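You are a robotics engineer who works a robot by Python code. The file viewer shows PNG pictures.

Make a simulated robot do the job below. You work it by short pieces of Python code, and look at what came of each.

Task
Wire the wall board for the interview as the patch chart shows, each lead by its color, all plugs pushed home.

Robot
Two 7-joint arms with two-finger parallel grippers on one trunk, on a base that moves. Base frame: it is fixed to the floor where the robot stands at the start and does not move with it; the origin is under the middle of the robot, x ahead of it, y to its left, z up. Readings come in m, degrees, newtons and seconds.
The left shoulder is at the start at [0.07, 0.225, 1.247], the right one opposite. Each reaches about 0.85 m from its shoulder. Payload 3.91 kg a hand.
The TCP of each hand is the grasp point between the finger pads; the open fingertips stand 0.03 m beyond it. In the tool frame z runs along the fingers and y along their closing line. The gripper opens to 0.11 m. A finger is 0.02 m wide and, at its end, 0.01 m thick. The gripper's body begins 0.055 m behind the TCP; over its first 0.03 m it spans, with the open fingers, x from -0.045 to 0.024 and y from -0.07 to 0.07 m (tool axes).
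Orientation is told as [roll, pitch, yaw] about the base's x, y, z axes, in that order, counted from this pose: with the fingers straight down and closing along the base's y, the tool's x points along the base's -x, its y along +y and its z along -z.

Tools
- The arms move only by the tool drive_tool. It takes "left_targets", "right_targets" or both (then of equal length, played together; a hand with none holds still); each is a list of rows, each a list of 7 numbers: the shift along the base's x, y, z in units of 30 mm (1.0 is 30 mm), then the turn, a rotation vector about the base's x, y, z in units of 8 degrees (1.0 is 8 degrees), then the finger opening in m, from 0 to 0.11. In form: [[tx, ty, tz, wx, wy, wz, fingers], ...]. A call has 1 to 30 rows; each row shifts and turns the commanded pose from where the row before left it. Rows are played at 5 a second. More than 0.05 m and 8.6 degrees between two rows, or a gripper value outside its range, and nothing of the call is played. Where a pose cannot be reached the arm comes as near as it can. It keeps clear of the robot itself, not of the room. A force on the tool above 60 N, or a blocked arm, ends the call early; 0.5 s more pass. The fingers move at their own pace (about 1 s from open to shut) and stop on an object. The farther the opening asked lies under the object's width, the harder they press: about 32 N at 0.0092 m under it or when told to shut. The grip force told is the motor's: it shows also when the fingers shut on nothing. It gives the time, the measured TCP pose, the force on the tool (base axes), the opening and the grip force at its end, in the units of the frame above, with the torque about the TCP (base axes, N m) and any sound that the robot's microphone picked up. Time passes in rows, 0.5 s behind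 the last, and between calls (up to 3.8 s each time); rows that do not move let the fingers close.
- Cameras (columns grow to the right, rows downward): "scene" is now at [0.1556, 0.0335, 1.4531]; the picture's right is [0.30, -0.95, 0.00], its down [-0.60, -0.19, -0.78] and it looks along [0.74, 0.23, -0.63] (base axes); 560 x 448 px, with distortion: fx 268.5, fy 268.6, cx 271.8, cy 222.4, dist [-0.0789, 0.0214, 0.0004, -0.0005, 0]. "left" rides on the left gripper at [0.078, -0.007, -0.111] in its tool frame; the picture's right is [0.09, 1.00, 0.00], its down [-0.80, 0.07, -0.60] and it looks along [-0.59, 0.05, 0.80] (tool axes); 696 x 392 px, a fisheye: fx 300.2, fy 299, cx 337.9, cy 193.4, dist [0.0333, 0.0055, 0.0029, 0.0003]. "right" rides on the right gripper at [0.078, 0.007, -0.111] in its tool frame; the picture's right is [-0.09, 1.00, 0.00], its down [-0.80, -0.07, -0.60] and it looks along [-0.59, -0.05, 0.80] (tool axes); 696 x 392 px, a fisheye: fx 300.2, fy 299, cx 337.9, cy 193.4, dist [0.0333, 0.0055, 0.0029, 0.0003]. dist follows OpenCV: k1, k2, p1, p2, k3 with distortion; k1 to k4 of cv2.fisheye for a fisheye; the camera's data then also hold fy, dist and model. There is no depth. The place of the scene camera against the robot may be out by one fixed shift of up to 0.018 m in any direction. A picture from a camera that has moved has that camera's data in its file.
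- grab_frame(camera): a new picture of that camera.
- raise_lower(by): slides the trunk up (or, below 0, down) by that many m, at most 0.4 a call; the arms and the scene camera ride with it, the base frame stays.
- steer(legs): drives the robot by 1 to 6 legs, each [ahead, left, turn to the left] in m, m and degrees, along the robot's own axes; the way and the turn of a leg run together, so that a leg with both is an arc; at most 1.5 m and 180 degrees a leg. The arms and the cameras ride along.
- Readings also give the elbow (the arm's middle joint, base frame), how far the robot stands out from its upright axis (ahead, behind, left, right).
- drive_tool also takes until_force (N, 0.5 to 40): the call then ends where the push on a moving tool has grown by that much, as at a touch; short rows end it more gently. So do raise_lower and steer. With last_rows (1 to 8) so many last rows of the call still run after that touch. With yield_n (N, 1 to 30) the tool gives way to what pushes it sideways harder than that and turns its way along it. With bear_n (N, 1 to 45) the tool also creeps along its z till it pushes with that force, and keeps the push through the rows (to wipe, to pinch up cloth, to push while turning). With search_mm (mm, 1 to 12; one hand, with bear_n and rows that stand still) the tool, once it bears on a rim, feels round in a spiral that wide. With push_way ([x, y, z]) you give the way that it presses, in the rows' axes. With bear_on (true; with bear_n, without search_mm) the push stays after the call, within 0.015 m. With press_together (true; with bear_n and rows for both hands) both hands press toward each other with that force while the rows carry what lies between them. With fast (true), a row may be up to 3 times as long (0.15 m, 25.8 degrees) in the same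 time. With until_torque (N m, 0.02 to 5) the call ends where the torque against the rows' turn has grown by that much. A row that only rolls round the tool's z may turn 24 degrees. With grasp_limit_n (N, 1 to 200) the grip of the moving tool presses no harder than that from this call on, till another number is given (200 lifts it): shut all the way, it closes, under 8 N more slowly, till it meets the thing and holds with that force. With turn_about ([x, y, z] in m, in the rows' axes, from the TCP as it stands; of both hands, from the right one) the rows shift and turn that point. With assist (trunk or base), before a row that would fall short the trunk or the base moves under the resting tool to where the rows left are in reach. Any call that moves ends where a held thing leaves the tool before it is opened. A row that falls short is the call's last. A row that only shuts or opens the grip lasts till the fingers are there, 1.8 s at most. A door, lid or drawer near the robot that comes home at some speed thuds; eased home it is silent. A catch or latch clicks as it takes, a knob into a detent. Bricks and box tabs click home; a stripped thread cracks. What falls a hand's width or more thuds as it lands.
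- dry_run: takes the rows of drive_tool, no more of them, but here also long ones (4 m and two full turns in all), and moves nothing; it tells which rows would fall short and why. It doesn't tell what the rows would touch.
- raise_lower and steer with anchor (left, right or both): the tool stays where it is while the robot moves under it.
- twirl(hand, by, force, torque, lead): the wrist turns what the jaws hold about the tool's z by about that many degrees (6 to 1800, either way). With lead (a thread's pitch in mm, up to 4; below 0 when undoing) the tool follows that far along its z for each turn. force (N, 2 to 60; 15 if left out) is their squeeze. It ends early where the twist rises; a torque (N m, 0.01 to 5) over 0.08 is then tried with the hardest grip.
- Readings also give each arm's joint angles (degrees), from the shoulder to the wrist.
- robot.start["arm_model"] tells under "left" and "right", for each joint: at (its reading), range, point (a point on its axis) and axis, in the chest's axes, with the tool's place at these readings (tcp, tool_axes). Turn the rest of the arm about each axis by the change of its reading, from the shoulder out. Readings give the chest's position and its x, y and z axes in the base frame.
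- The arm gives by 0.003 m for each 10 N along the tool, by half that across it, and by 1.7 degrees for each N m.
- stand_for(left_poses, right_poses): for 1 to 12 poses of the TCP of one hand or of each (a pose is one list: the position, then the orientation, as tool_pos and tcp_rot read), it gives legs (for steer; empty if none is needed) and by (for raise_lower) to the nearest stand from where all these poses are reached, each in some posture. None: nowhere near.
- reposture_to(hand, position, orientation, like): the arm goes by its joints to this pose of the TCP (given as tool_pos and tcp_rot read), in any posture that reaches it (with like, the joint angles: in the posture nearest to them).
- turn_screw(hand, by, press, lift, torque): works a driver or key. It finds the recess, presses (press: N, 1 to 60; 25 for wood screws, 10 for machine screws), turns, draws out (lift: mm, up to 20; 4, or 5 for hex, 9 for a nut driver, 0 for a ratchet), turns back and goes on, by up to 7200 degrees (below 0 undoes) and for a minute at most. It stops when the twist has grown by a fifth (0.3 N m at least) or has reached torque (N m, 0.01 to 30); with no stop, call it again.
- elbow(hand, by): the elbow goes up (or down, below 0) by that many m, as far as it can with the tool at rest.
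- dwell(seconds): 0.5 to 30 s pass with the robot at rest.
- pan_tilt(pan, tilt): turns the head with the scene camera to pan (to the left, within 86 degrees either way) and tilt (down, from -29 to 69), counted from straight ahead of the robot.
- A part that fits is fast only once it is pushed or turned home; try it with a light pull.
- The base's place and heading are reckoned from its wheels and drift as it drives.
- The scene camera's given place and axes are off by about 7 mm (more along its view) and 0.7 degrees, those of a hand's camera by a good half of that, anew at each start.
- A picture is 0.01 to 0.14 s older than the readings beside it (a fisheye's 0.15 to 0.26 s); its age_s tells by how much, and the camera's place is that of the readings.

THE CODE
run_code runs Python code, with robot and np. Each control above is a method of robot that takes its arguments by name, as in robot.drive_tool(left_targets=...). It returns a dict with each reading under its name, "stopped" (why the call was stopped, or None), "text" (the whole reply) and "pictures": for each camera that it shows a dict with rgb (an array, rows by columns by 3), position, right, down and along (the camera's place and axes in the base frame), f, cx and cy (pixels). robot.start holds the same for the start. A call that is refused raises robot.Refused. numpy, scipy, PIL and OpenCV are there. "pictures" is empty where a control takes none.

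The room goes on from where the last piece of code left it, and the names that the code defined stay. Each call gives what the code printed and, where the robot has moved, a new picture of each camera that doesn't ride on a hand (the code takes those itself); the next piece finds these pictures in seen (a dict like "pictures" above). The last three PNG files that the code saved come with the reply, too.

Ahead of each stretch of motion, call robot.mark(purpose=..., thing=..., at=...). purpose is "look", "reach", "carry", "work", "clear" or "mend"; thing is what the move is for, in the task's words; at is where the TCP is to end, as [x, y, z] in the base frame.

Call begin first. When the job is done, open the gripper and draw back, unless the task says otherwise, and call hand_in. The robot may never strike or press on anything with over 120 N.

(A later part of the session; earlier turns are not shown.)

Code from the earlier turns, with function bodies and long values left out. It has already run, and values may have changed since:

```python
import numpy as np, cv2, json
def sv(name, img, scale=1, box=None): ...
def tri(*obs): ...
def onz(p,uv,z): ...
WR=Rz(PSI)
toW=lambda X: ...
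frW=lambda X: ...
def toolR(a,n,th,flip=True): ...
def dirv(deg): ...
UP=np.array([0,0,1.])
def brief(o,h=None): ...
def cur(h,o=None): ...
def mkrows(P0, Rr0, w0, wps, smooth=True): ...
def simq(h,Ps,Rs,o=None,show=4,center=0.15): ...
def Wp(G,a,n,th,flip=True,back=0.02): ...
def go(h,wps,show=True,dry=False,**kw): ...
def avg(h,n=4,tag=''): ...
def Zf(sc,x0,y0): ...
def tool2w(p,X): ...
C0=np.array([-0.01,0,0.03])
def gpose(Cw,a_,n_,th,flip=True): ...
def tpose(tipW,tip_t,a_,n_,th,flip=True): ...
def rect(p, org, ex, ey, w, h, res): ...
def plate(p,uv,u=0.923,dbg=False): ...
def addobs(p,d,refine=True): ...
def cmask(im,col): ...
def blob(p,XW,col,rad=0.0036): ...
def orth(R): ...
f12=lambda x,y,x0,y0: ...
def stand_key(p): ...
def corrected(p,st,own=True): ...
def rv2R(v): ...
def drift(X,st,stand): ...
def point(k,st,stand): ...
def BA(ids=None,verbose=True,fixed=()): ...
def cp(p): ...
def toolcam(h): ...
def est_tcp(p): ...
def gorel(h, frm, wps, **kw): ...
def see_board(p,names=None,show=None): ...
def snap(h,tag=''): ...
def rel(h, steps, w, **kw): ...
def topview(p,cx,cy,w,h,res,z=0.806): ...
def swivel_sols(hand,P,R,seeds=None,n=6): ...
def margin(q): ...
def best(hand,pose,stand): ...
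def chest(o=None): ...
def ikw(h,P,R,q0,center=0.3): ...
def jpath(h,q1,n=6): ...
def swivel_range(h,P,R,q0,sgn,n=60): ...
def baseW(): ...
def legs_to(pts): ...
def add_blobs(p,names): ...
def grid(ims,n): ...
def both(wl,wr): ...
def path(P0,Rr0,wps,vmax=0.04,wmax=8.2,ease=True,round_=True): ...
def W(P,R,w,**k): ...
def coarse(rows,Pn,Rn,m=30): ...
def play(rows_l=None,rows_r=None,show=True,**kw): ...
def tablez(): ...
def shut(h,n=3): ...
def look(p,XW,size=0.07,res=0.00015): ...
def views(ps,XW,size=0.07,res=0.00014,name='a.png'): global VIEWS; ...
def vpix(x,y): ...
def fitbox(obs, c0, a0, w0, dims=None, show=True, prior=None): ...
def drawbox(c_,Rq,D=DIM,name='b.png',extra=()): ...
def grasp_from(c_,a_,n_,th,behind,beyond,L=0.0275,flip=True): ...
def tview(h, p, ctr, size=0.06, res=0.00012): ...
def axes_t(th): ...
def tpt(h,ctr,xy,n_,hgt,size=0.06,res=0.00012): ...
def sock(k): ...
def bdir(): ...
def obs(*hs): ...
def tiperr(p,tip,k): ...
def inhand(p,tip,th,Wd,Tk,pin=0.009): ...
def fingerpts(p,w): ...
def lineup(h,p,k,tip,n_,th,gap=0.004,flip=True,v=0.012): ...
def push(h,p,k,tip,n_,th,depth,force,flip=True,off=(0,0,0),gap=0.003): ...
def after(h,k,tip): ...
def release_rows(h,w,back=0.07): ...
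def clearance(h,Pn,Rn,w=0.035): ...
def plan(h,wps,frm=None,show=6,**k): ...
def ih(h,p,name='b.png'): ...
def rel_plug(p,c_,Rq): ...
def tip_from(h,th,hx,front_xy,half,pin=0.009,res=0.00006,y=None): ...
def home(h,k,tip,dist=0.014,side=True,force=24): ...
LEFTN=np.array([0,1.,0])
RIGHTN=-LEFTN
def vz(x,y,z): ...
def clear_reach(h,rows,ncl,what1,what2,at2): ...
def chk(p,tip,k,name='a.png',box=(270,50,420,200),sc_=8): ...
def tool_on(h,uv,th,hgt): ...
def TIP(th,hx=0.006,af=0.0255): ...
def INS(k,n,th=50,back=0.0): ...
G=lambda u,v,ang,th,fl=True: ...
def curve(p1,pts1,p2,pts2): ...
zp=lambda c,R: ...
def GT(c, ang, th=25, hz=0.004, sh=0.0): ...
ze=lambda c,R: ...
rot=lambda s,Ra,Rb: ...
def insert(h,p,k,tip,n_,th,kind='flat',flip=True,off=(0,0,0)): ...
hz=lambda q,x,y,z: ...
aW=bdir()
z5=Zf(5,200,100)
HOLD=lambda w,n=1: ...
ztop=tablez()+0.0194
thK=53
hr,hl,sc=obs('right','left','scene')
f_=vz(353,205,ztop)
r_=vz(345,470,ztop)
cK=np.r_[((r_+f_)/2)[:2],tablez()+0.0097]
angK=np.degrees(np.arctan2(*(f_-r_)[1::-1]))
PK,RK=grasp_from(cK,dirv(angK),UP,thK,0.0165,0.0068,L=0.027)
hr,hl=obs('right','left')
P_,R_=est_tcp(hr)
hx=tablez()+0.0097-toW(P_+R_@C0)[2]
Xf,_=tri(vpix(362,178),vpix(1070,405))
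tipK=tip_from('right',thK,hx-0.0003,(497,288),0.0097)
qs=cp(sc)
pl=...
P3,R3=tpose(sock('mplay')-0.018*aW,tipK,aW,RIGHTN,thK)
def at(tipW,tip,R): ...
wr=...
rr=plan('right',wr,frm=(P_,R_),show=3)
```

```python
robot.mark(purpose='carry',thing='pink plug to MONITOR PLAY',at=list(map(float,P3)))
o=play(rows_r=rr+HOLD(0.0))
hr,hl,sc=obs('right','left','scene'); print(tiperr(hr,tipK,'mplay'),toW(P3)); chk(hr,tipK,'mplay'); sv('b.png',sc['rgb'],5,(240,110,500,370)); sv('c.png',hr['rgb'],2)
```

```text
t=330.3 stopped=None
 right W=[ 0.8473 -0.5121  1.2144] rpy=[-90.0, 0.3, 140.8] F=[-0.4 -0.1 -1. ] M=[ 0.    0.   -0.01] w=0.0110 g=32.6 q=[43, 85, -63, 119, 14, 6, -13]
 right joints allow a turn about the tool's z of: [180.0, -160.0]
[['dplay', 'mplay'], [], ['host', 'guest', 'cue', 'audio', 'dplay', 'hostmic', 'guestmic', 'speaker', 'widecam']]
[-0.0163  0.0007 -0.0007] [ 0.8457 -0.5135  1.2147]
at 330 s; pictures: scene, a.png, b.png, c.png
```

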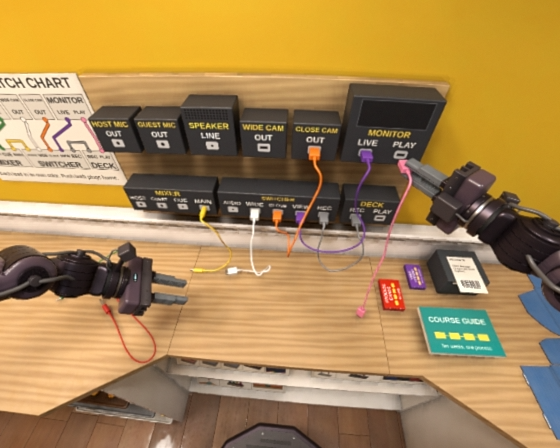

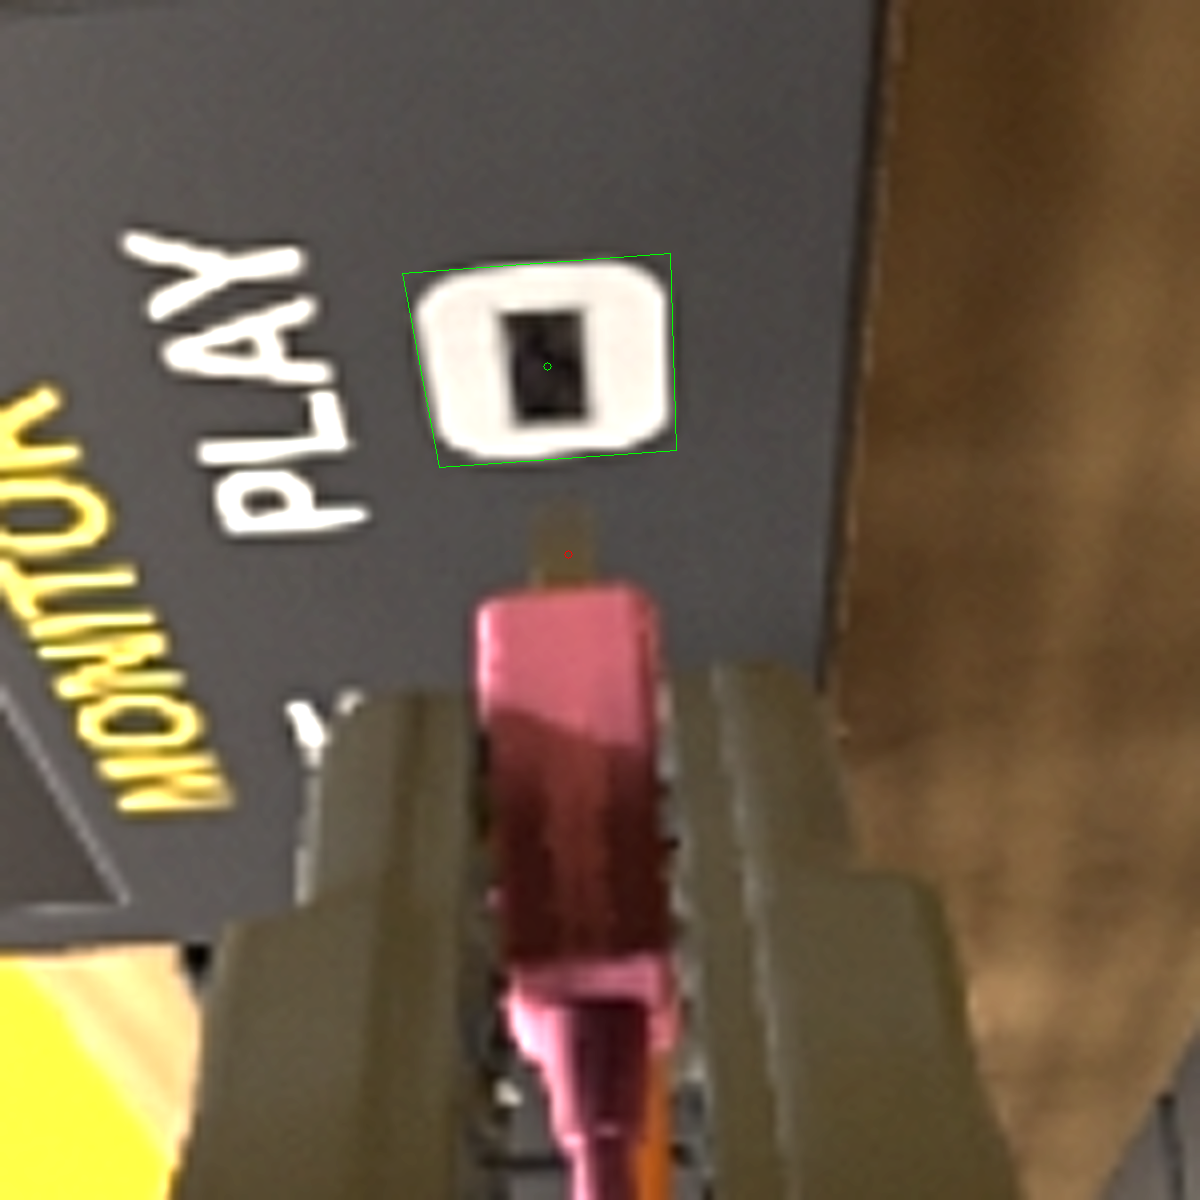

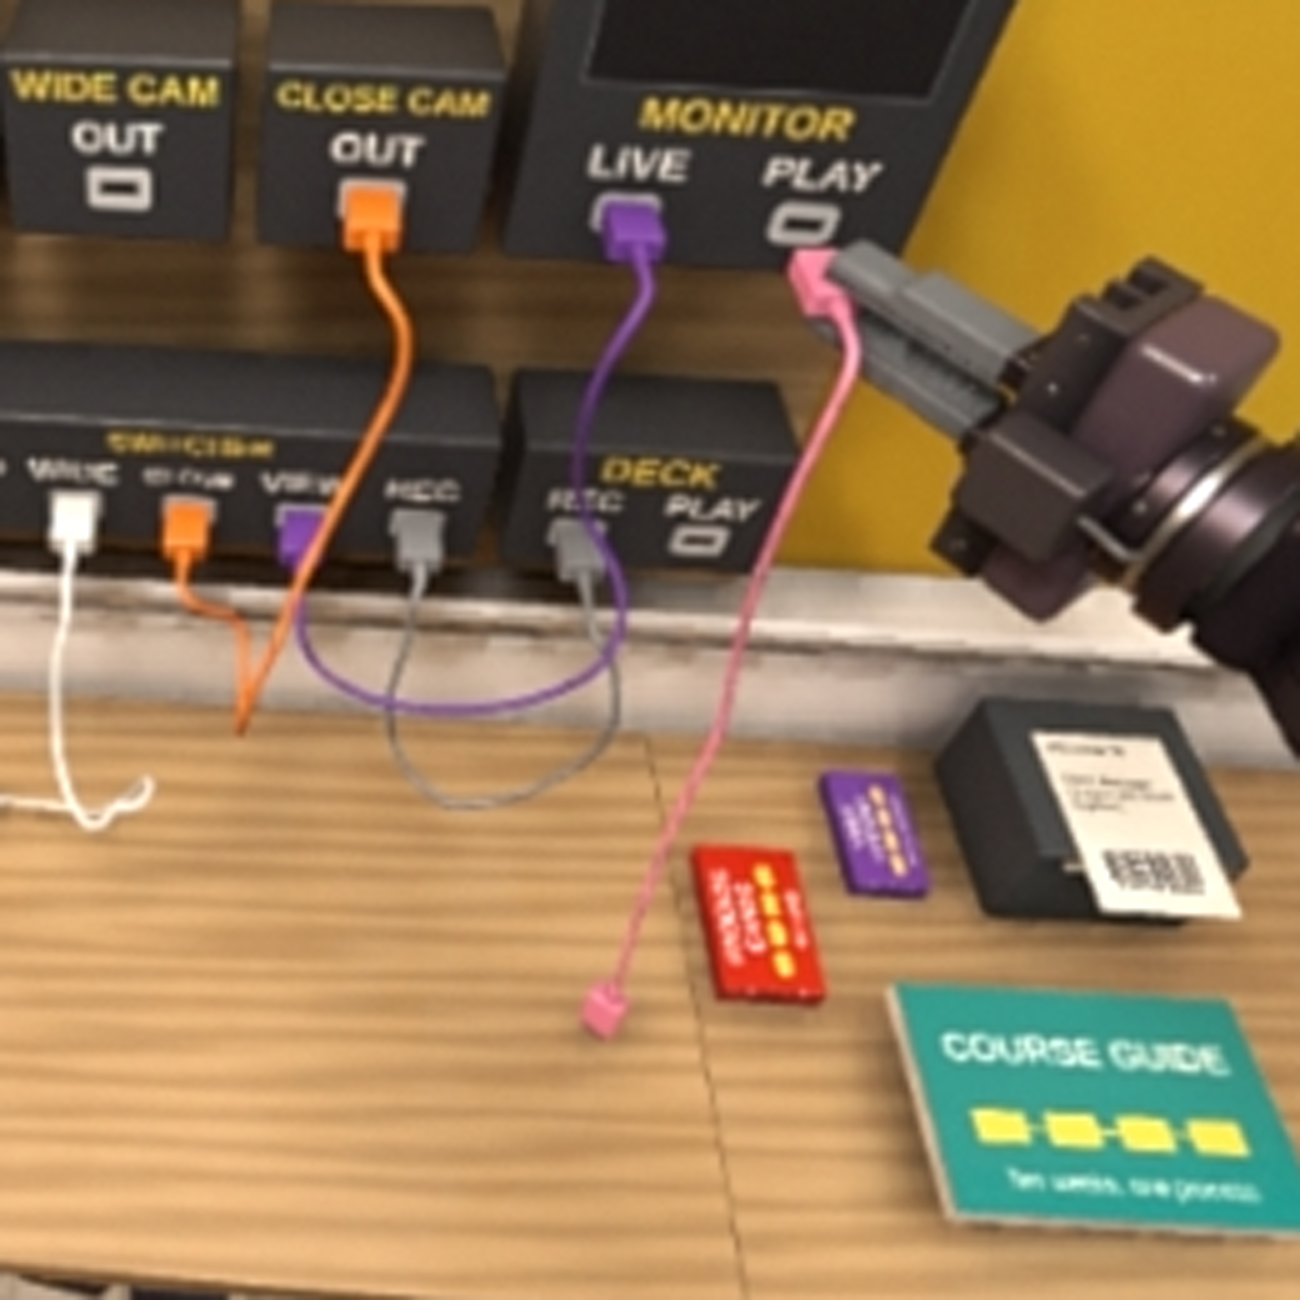

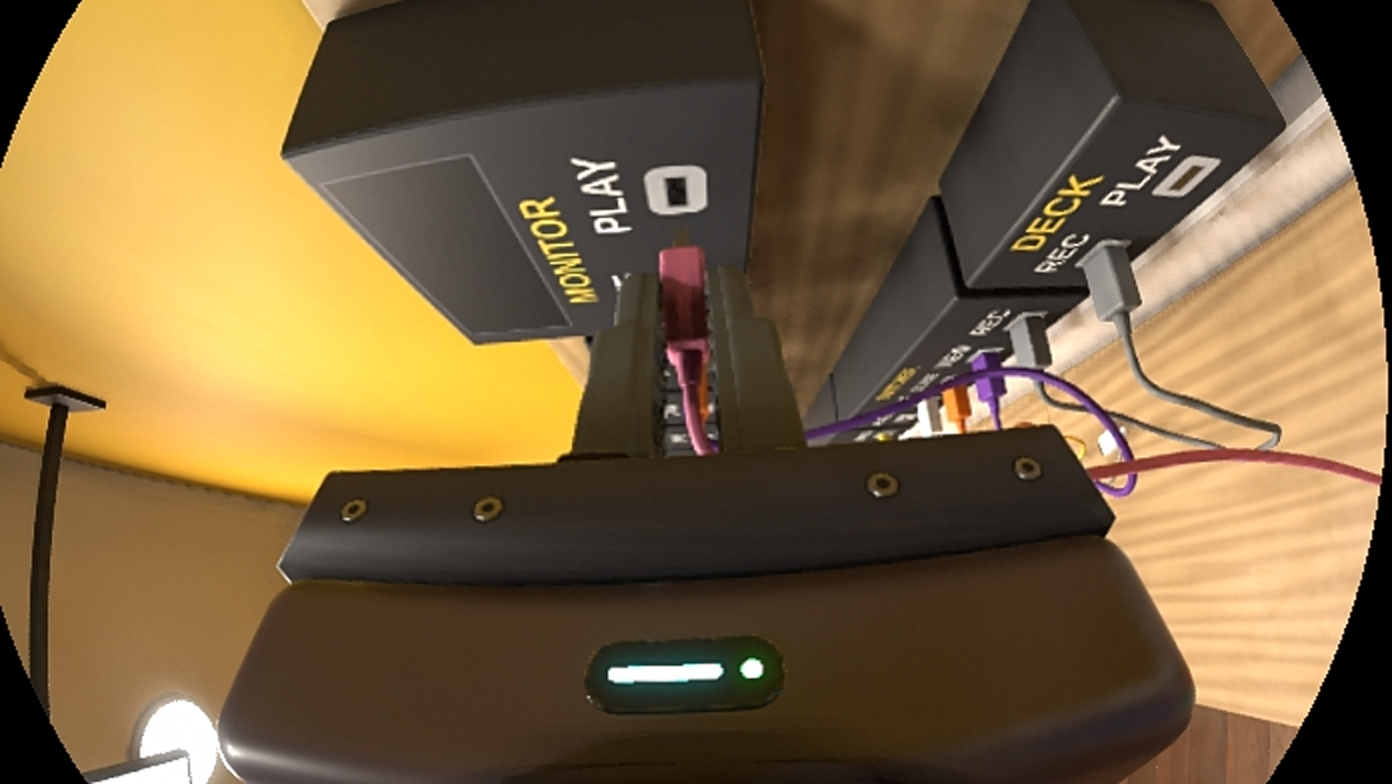

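```python
def insert2(h,p,k,tip,n_,th,kind='flat',off=(0,0,0),names=None):
    pin,need=dict(flat=(0.009,0.0011),mini=(0.014,0.004),big=(0.03,0.006))[kind]; aW=bdir(); Sx=sock(k)+np.array(off)
    P1,R=tpose(Sx-0.005*aW,tip,aW,n_,th); P2,_=tpose(Sx+pin*aW,tip,aW,n_,th)
    robot.mark(purpose='work',thing='plug into '+k,at=list(map(float,P2)))
    o=play(**{'rows_'+h[0]:path(*est_tcp(p),[W(P1,R,0,v=0.008)])[0]},show=False)
    p1=snap(h); see_board(p1); BA(verbose=False); e=tiperr(p1,tip,k)-np.array(off); print('lined up',e); chk(p1,tip,k,name='b.png')
    lat=e-aW*(e@aW); d=pin+0.001-e@aW; n=int(np.ceil(d/0.002))
    o=rel(h,[(-0.8*lat+aW*0.001,1),(aW*(d-0.001),n)],0.0,until_force=6)
    p2=after(h,k,tip); e=tiperr(p2,tip,k)
    if e[0]<need: print('NOT ENTERED'); return p2
    return home(h,k,tip,dist=(pin-e[0])+0.007)
p2=insert2('right',hr,'mplay',tipK,RIGHTN,thK)
```

```text
lined up [-0.0061 -0.0003  0.0005]
t=333.9 stopped=stopped in row 9 (right hand): the force on the tool changed by as much as was asked; the commanded pose now lies on the row's line, as far along as the tool got
 right W=[ 0.8653 -0.513   1.2148] rpy=[-89.9, -0.4, 140.9] F=[-2.6 -1.4 -0.1] M=[ 0.01 -0.    0.05] w=0.0110 g=31.8 q=[52, 82, -70, 116, 12, 6, -12]
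 right joints allow a turn about the tool's z of: [180.0, -160.0] | stopped in row 9 (right hand): the force on the tool changed by as much as was asked; the commanded pose now lies on the row's line, as far along as the tool got
['dplay']
tip err [ 0.0019  0.0006 -0.0002]
t=335.7 stopped=None
 right W=[ 0.8715 -0.5139  1.2163] rpy=[-89.8, -0.5, 141.5] F=[-15.8  -0.9  -2.7] M=[-0.03  0.02  0.15] w=0.0110 g=32.2 q=[52, 80, -69, 113, 11, 7, -12]
 right joints allow a turn about the tool's z of: [180.0, -160.0] | heard: snap
t=337.4 stopped=None
 right W=[ 0.8712 -0.5134  1.2163] rpy=[-89.8, -0.4, 140.8] F=[ 5.4  1.4 -1.4] M=[ 0.01 -0.02 -0.03] w=0.0110 g=32.0 q=[52, 81, -69, 115, 12, 6, -12]
 right joints allow a turn about the tool's z of: [180.0, -160.0]
['dplay']
tip err [ 0.0073 -0.0001  0.0003]
at 337 s; pictures: scene, b.png, a.png
```

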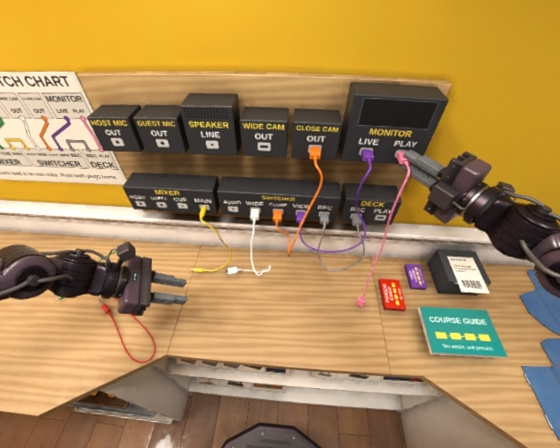

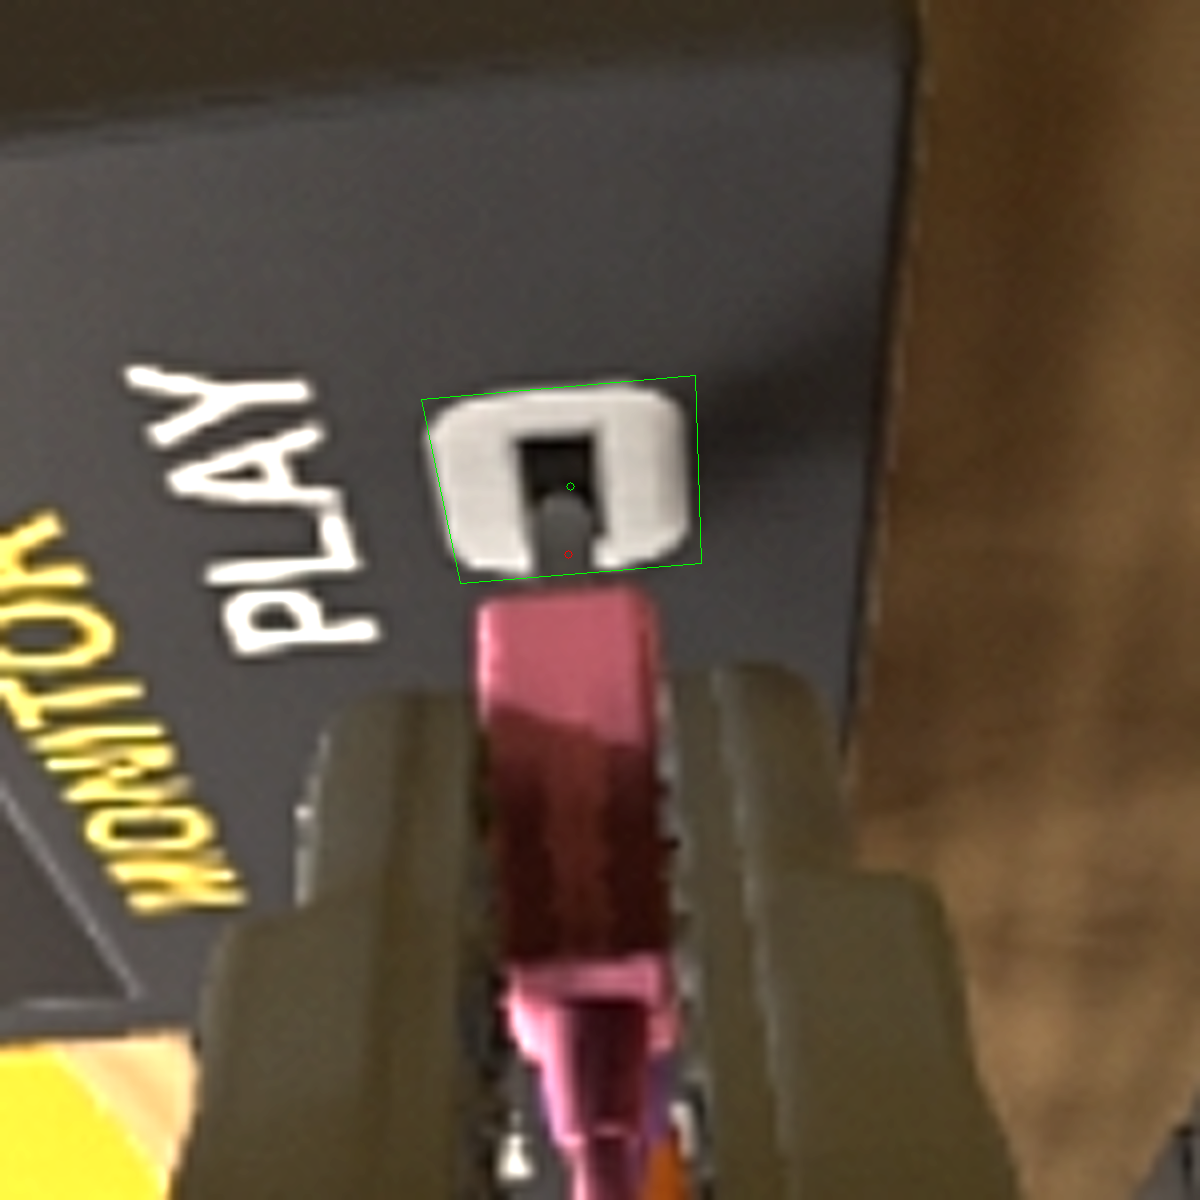

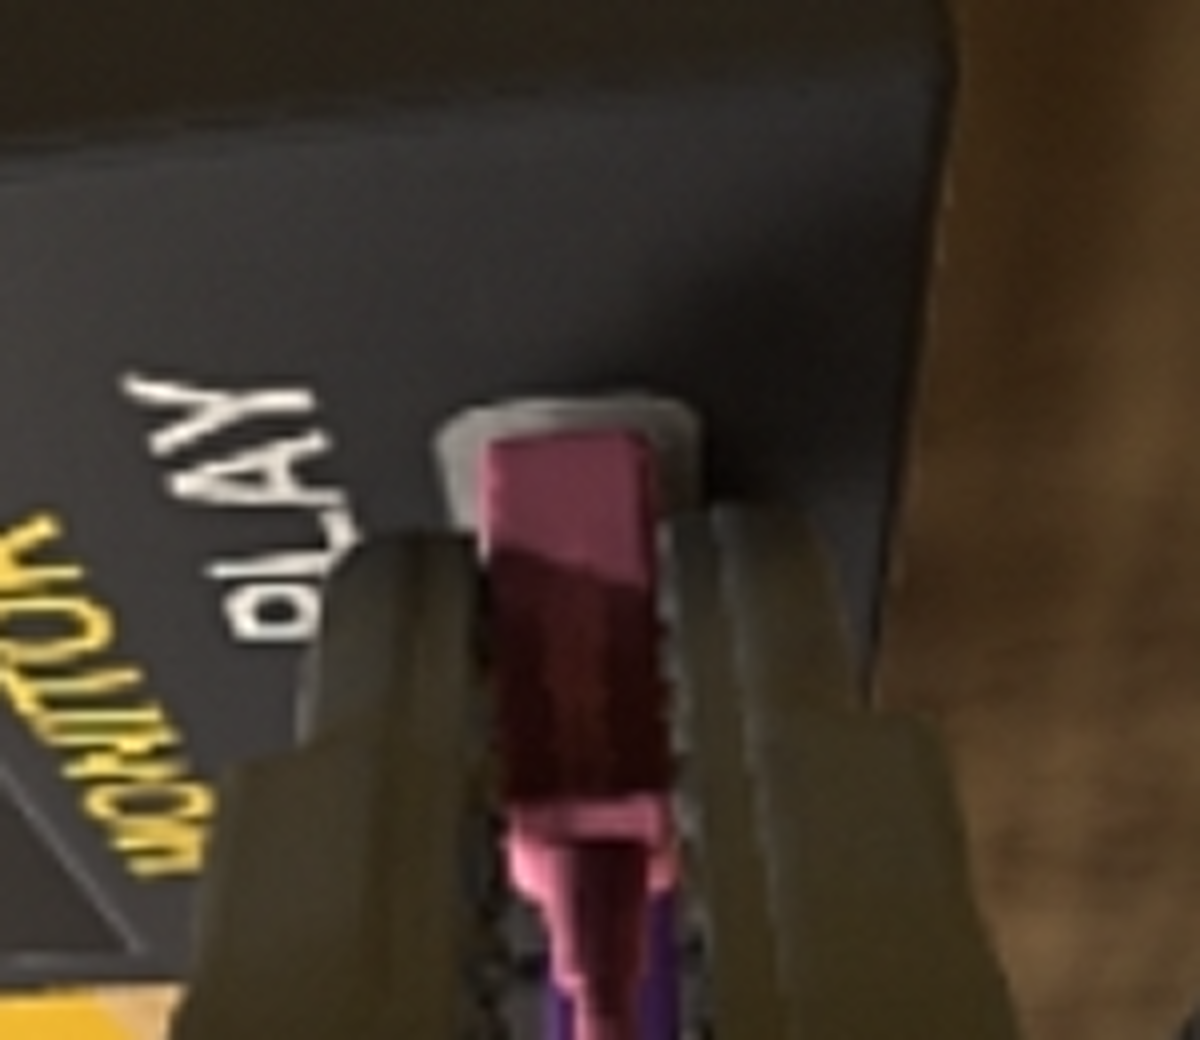

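```python
sc,=obs('scene'); qs=cp(sc); sv('a.png',sc['rgb'],14,(325,260,405,330))
for zz in (0.82,0.835,0.85): print(toW(onz(qs,(361,302),zz)))
```

```text
[['host', 'audio', 'dplay', 'hostmic', 'guestmic', 'speaker', 'widecam']]
[ 0.791  -0.4941  0.82  ]
[ 0.7833 -0.4894  0.835 ]
[ 0.7757 -0.4848  0.85  ]
at 337 s; pictures: a.png
```

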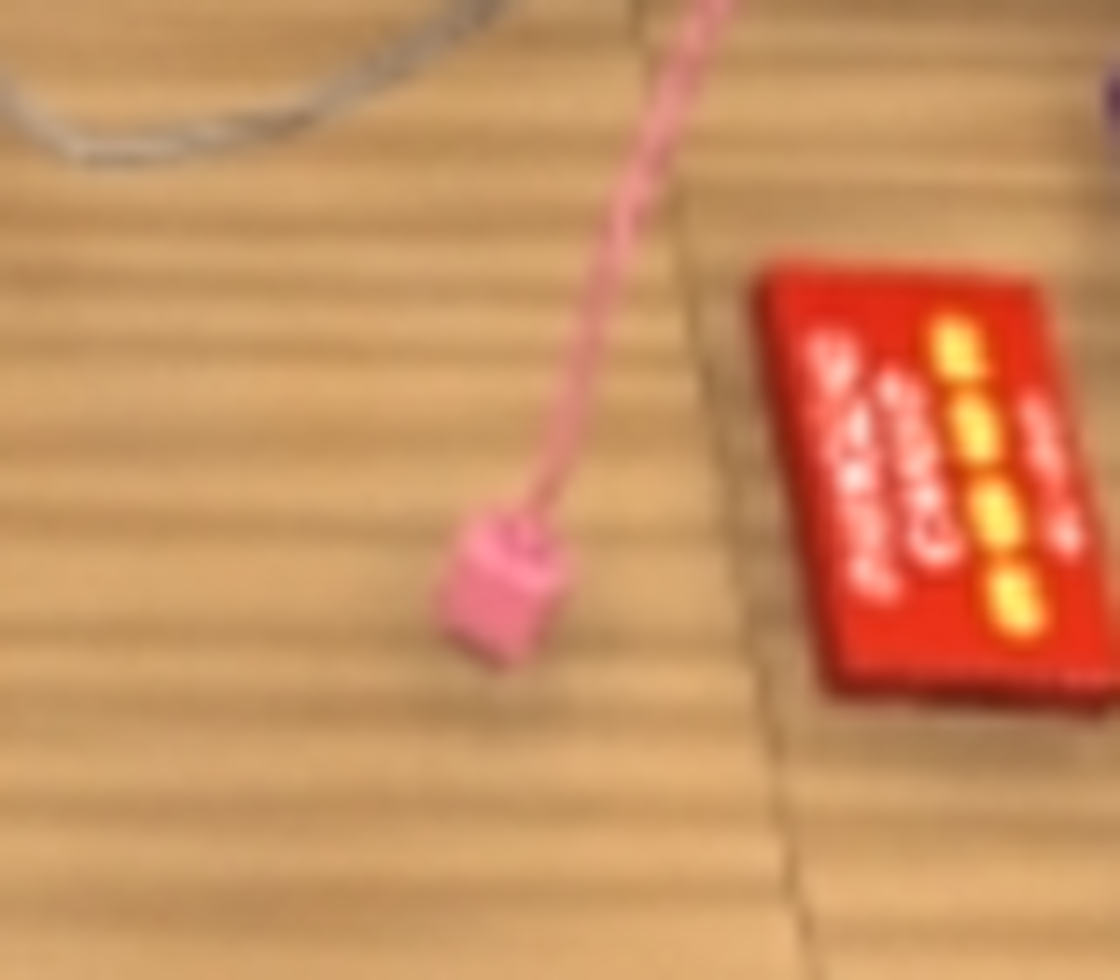

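```python
cK2=np.array([0.785,-0.49,0.83]); nK=dirv(235); aK=np.array([0,0,-1.])
PK,RK=grasp_from(cK2,aK,nK,thK,0.0165,0.007,L=0.027); Pp=PK+frW(nK*0.05+[0,0,0.025])
Pc,Rc=cur('right')
wr=[W(Pc,Rc,0.024,n=3),W(Pc-0.07*Rc[:,2],Rc,0.024,v=0.025),W(frW([0.75,-0.58,1.04]),rot(0.6,Rc,RK),0.03),W(Pp,RK,0.034,v=0.03)]
rr=plan('right',wr,show=3)
```

```text
19 rows; every row is in reach
clear: body-board 0.053 (row 0), fingers-board 0.005, body-table 0.095, fingers-table 0.046
0 [ 50  81 -67 114  11   6 -12] 0.0 elb [ 0.42 -0.81  1.28]
3 [ 45  80 -61 114  10   6 -12] 0.0 elb [ 0.41 -0.81  1.28]
6 [ 35  95 -60 121  21  12  -8] 0.0 elb [ 0.36 -0.81  1.33]
9 [ 29 100 -60 126  15   4   7] 0.0 elb [ 0.35 -0.81  1.35]
12 [ 24 100 -58 125   3   1  24] 0.0 elb [ 0.35 -0.81  1.35]
15 [ 21  90 -55 119 -13  -1  36] 0.0 elb [ 0.38 -0.81  1.31]
18 [ 22  73 -53 105 -31  -1  44] 0.0 elb [ 0.41 -0.8   1.23]
19 [ 23  68 -53  99 -36   0  47] 0.0 elb [ 0.42 -0.79  1.21]
at 337 s; pictures: scene
```

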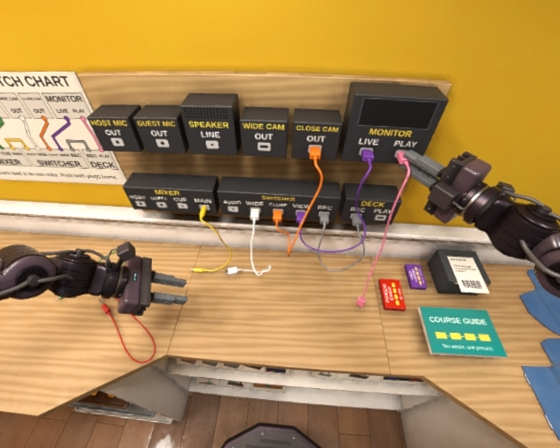

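```python
o=clear_reach('right',rr+HOLD(0.034),6,'pink plug in MONITOR PLAY','pink lead, second plug (hanging)',PK)
hr,hl,sc=obs('right','left','scene'); views([cp(hr),cp(sc),cp(hl)],cK2,0.08,0.00014); sv('b.png',hr['rgb'],2)
```

```text
t=343.8 stopped=None
 right W=[ 0.7429 -0.5467  0.875 ] rpy=[-0.2, -37.1, 68.5] F=[-0.1  0.5 -0.4] M=[ 0.    0.   -0.01] w=0.0337 g=0.0 q=[41, 72, -78, 100, -27, 2, 52]
 right joints allow a turn about the tool's z of: [120.0, -230.0]
[[], [], ['host', 'guest', 'audio', 'dplay', 'hostmic', 'guestmic', 'speaker', 'widecam']]
at 344 s; pictures: scene, a.png, b.png
```

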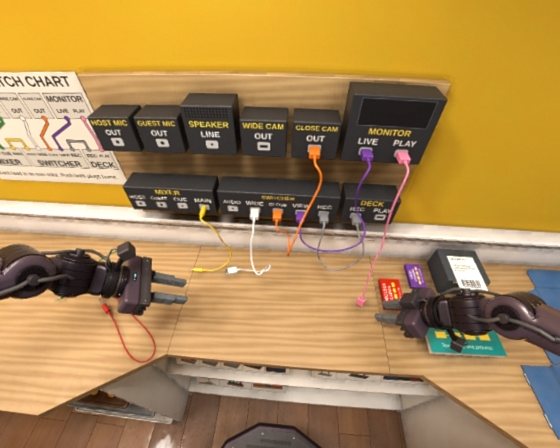

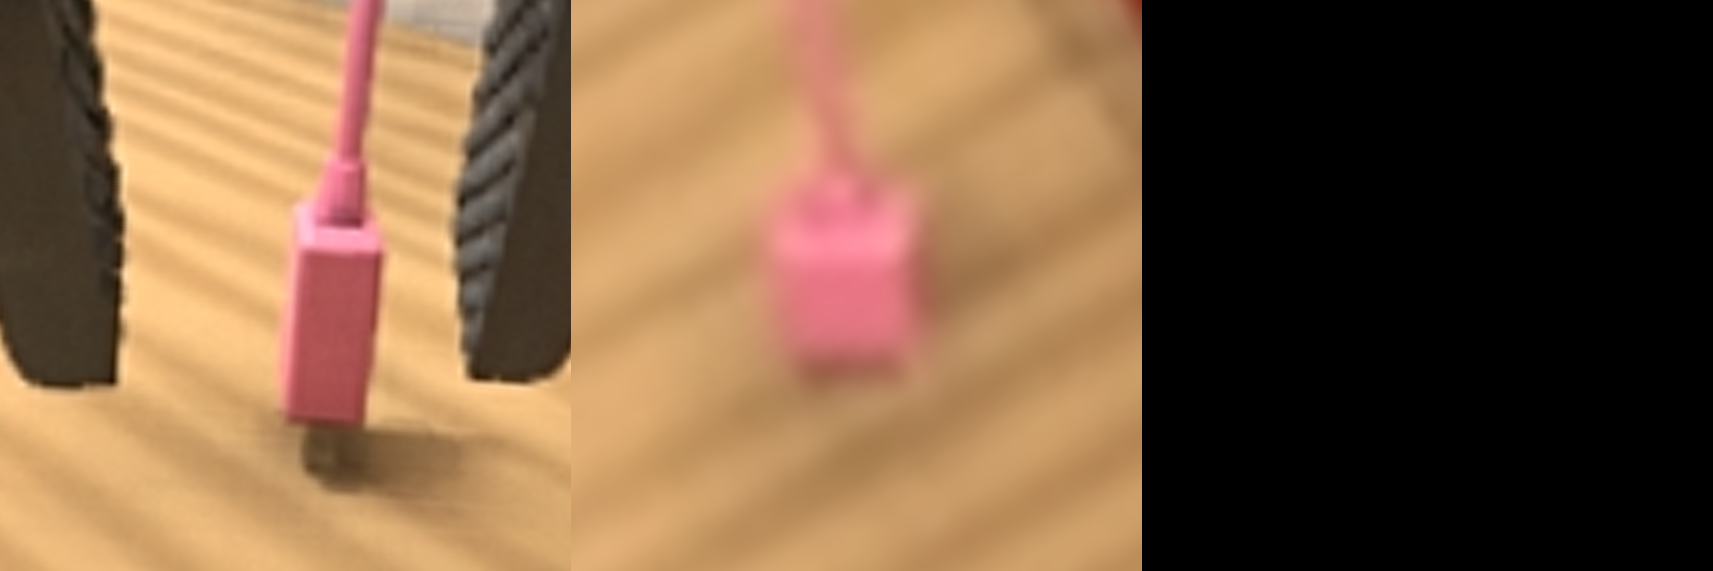

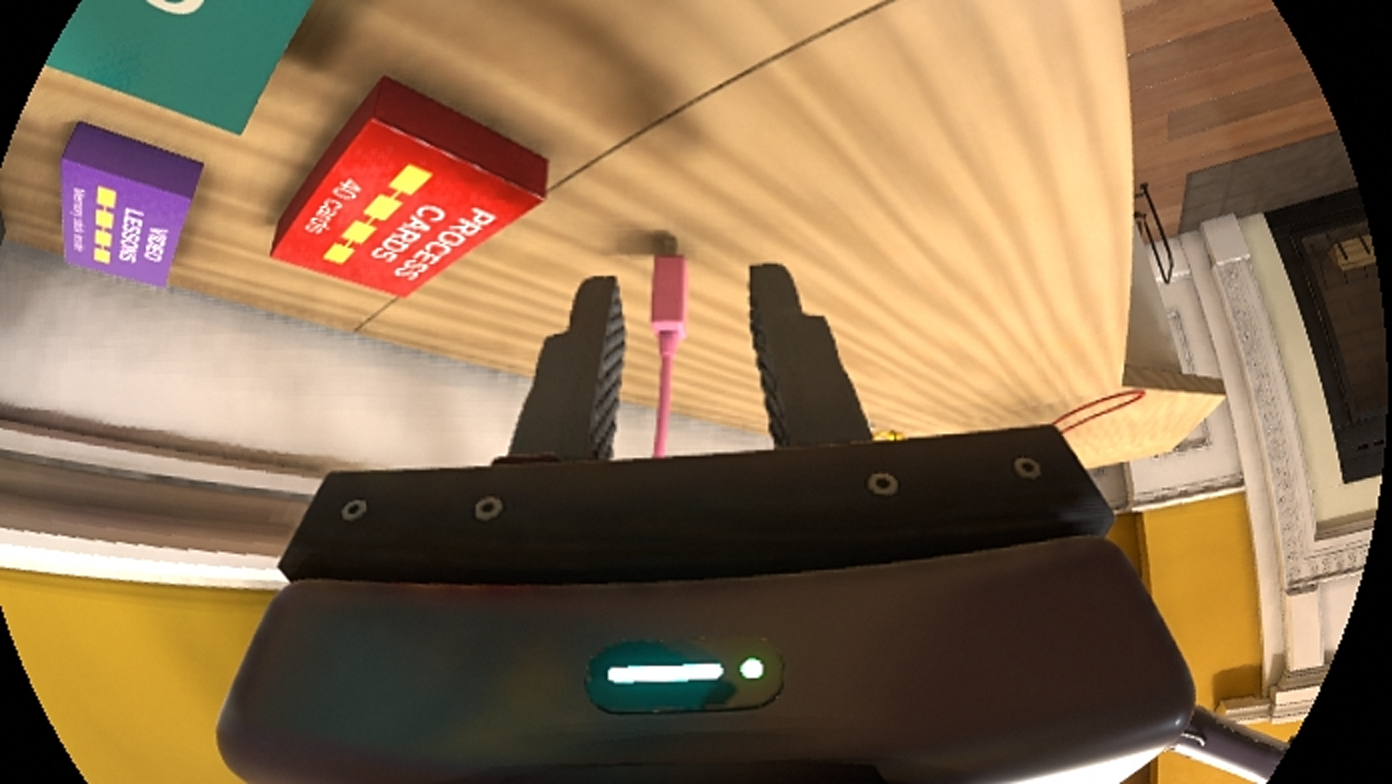

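```python
import inspect
XW=np.array([0.787,-0.495,0.825])
views([cp(hr),cp(sc),cp(hl)],XW,size=0.08)
sv('b.png',hr['rgb'],2)
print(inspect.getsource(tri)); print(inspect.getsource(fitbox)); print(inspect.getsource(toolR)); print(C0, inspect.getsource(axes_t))
print(tablez())
```

```text
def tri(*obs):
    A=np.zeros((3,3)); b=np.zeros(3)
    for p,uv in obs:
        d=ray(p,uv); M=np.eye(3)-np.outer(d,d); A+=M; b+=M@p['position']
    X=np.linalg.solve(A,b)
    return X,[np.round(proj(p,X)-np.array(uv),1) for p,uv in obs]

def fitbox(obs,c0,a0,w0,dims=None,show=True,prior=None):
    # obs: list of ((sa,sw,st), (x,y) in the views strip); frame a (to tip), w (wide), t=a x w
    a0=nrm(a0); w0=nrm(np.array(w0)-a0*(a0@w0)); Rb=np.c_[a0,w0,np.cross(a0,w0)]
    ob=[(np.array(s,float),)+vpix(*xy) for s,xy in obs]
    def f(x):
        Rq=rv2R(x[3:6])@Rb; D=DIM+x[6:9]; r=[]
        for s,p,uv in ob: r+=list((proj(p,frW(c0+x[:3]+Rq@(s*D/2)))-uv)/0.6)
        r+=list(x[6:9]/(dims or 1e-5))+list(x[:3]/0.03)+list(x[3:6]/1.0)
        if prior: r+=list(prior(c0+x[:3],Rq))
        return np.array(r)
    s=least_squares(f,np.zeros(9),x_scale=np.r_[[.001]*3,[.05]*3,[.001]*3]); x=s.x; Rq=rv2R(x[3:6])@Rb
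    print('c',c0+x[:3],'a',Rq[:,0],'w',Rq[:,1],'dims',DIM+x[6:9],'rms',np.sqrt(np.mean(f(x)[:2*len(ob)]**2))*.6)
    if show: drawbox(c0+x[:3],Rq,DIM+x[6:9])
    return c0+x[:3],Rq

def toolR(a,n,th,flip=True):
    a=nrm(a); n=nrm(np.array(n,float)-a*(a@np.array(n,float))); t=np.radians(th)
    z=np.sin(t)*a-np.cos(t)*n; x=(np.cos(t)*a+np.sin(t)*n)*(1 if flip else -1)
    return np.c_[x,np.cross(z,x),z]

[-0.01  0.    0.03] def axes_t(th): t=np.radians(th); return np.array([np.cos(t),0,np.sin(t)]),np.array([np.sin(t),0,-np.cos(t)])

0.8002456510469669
at 344 s; pictures: a.png, b.png
```

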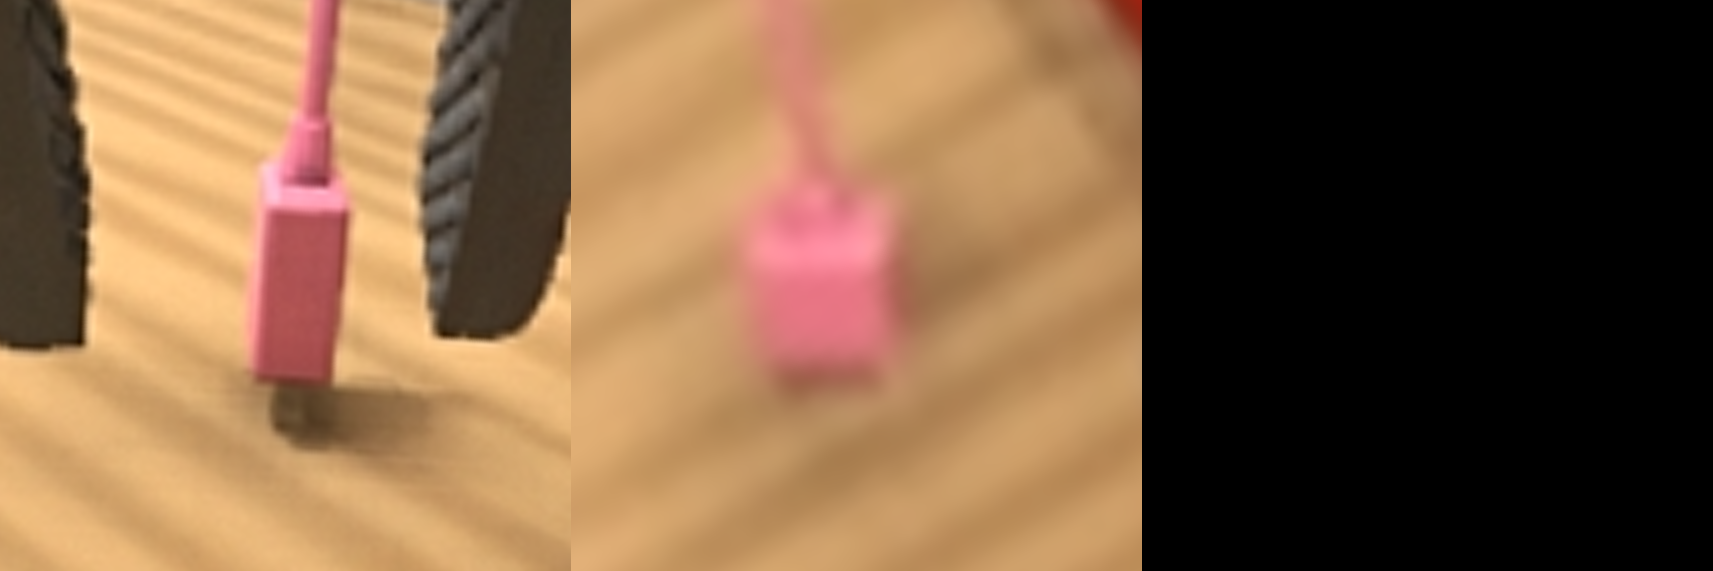

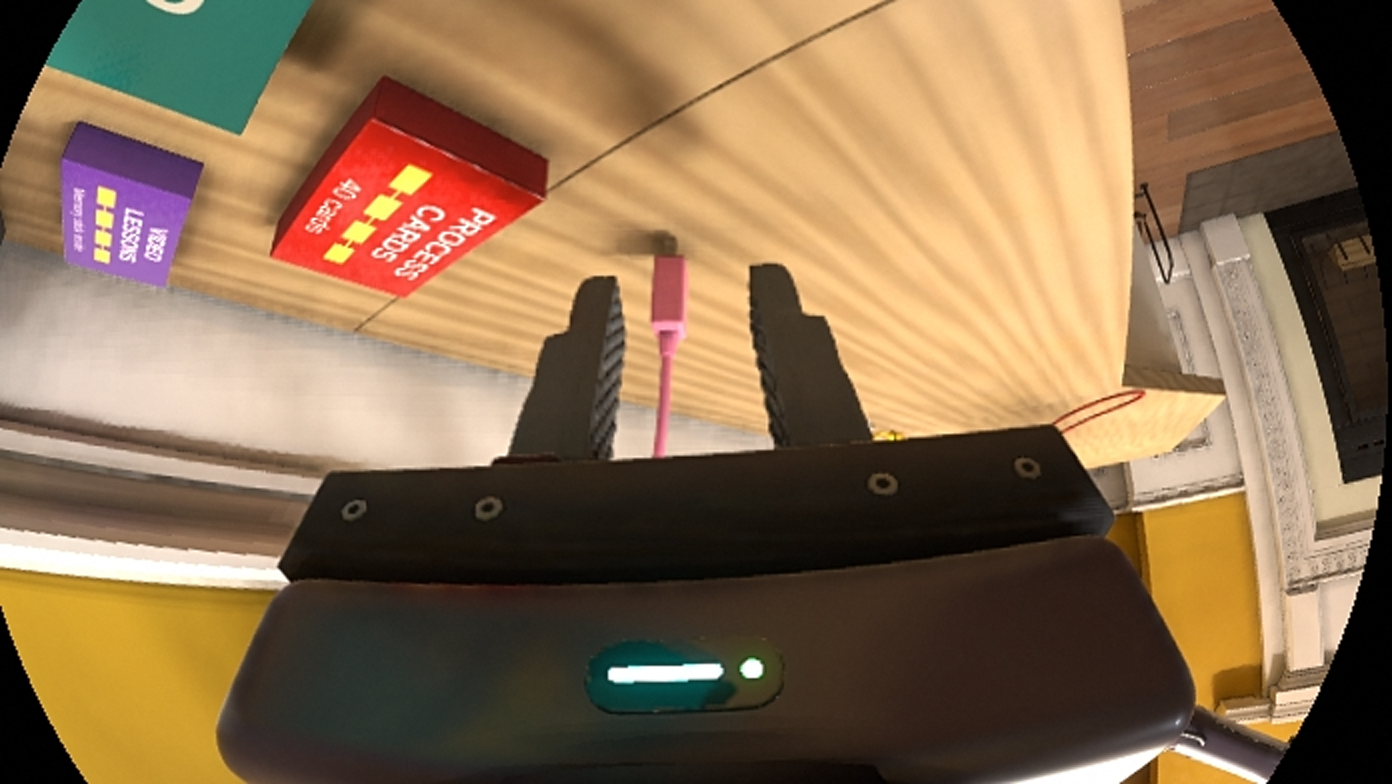

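```python
ob=[((-1,1,1),(261,208)),((-1,1,-1),(348,211)),((1,1,1),(252,381)),((1,1,-1),(332,383)),((-1,-1,1),(263,163)),((-1,-1,-1),(335,165)),
    ((-1,-1,1),(750,240)),((-1,1,1),(893,238)),((1,-1,1),(765,378)),((1,1,1),(882,375))]
cK2,RK2=fitbox(ob,np.array([0.787,-0.495,0.825]),[0,0,-1.],dirv(235))
print(np.degrees(np.arctan2(RK2[1,1],RK2[0,1])))
Pc,Rc=cur('right'); print(toW(Pc),(WR.T@Rc).round(3))
P,R=grasp_from(cK2,RK2[:,0],RK2[:,1],53,0.0165,0.007,L=0.027); print(toW(P),(WR.T@R).round(3))
print(toW(est_tcp(hr)[0])-toW(Pc))
```

```text
c [ 0.7912 -0.4919  0.8246] a [-0.0804  0.0086 -0.9967] w [-0.5805 -0.8133  0.0398] dims [0.027  0.0194 0.011 ] rms 0.5938001334174557
-125.51543907997569
[ 0.7429 -0.5467  0.875 ] [[-0.456 -0.819  0.348]
 [-0.654  0.574  0.493]
 [-0.603 -0.003 -0.798]]
[ 0.7819 -0.5075  0.8462] [[-0.512 -0.81   0.285]
 [-0.644  0.582  0.496]
 [-0.568  0.07  -0.82 ]]
[ 0.0006 -0.0004  0.0001]
at 344 s; pictures: b.png
```

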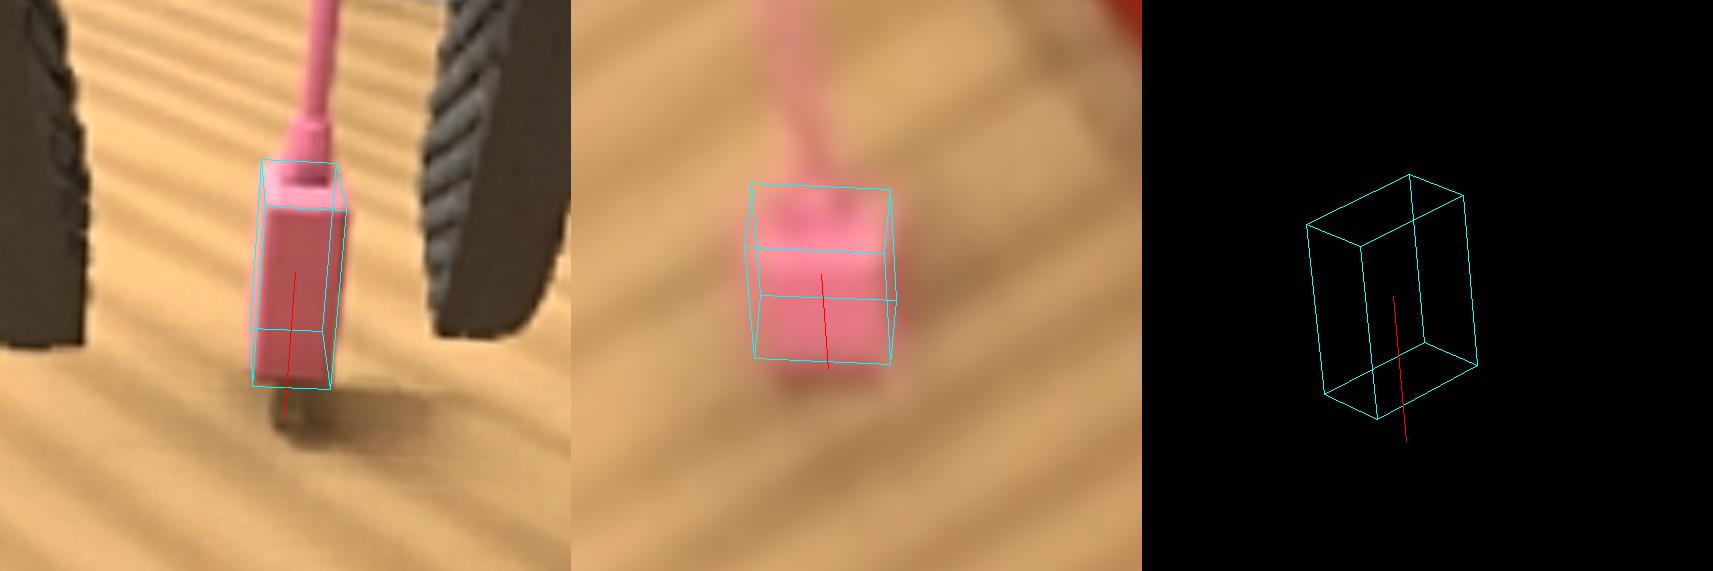

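```python
cK2b=cK2+np.array([0.0005,0.0007,-0.0006])
P,R=grasp_from(cK2b,RK2[:,0],RK2[:,1],53,0.0165,0.007,L=0.027)
rows=plan('right',[W(P-0.015*R[:,2],R,0.030,v=0.02),W(P,R,0.028,v=0.008)],frm=est_tcp(hr),show=0)
robot.mark(purpose='reach',thing='second pink plug',at=list(map(float,P)))
o=play(rows_r=rows+HOLD(0.028))
hr,sc=obs('right','scene')
views([cp(hr),cp(sc)],cK2,size=0.08); ih('right',hr)
```

```text
5 rows; every row is in reach
clear: body-board 0.099 (row 3), fingers-board 0.134, body-table 0.069, fingers-table 0.013
t=345.2 stopped=None
 right W=[ 0.7842 -0.5065  0.8471] rpy=[5.1, -34.6, 65.0] F=[ 0.5 -0.3 -0.6] M=[ 0.02 -0.    0.  ] w=0.0279 g=0.1 q=[45, 58, -77, 88, -35, 2, 54]
 right joints allow a turn about the tool's z of: [170.0, -250.0]
[[], ['host', 'guest', 'cue', 'audio', 'dplay', 'hostmic', 'guestmic', 'speaker', 'widecam']]
at 345 s; pictures: scene, a.png, b.png
```

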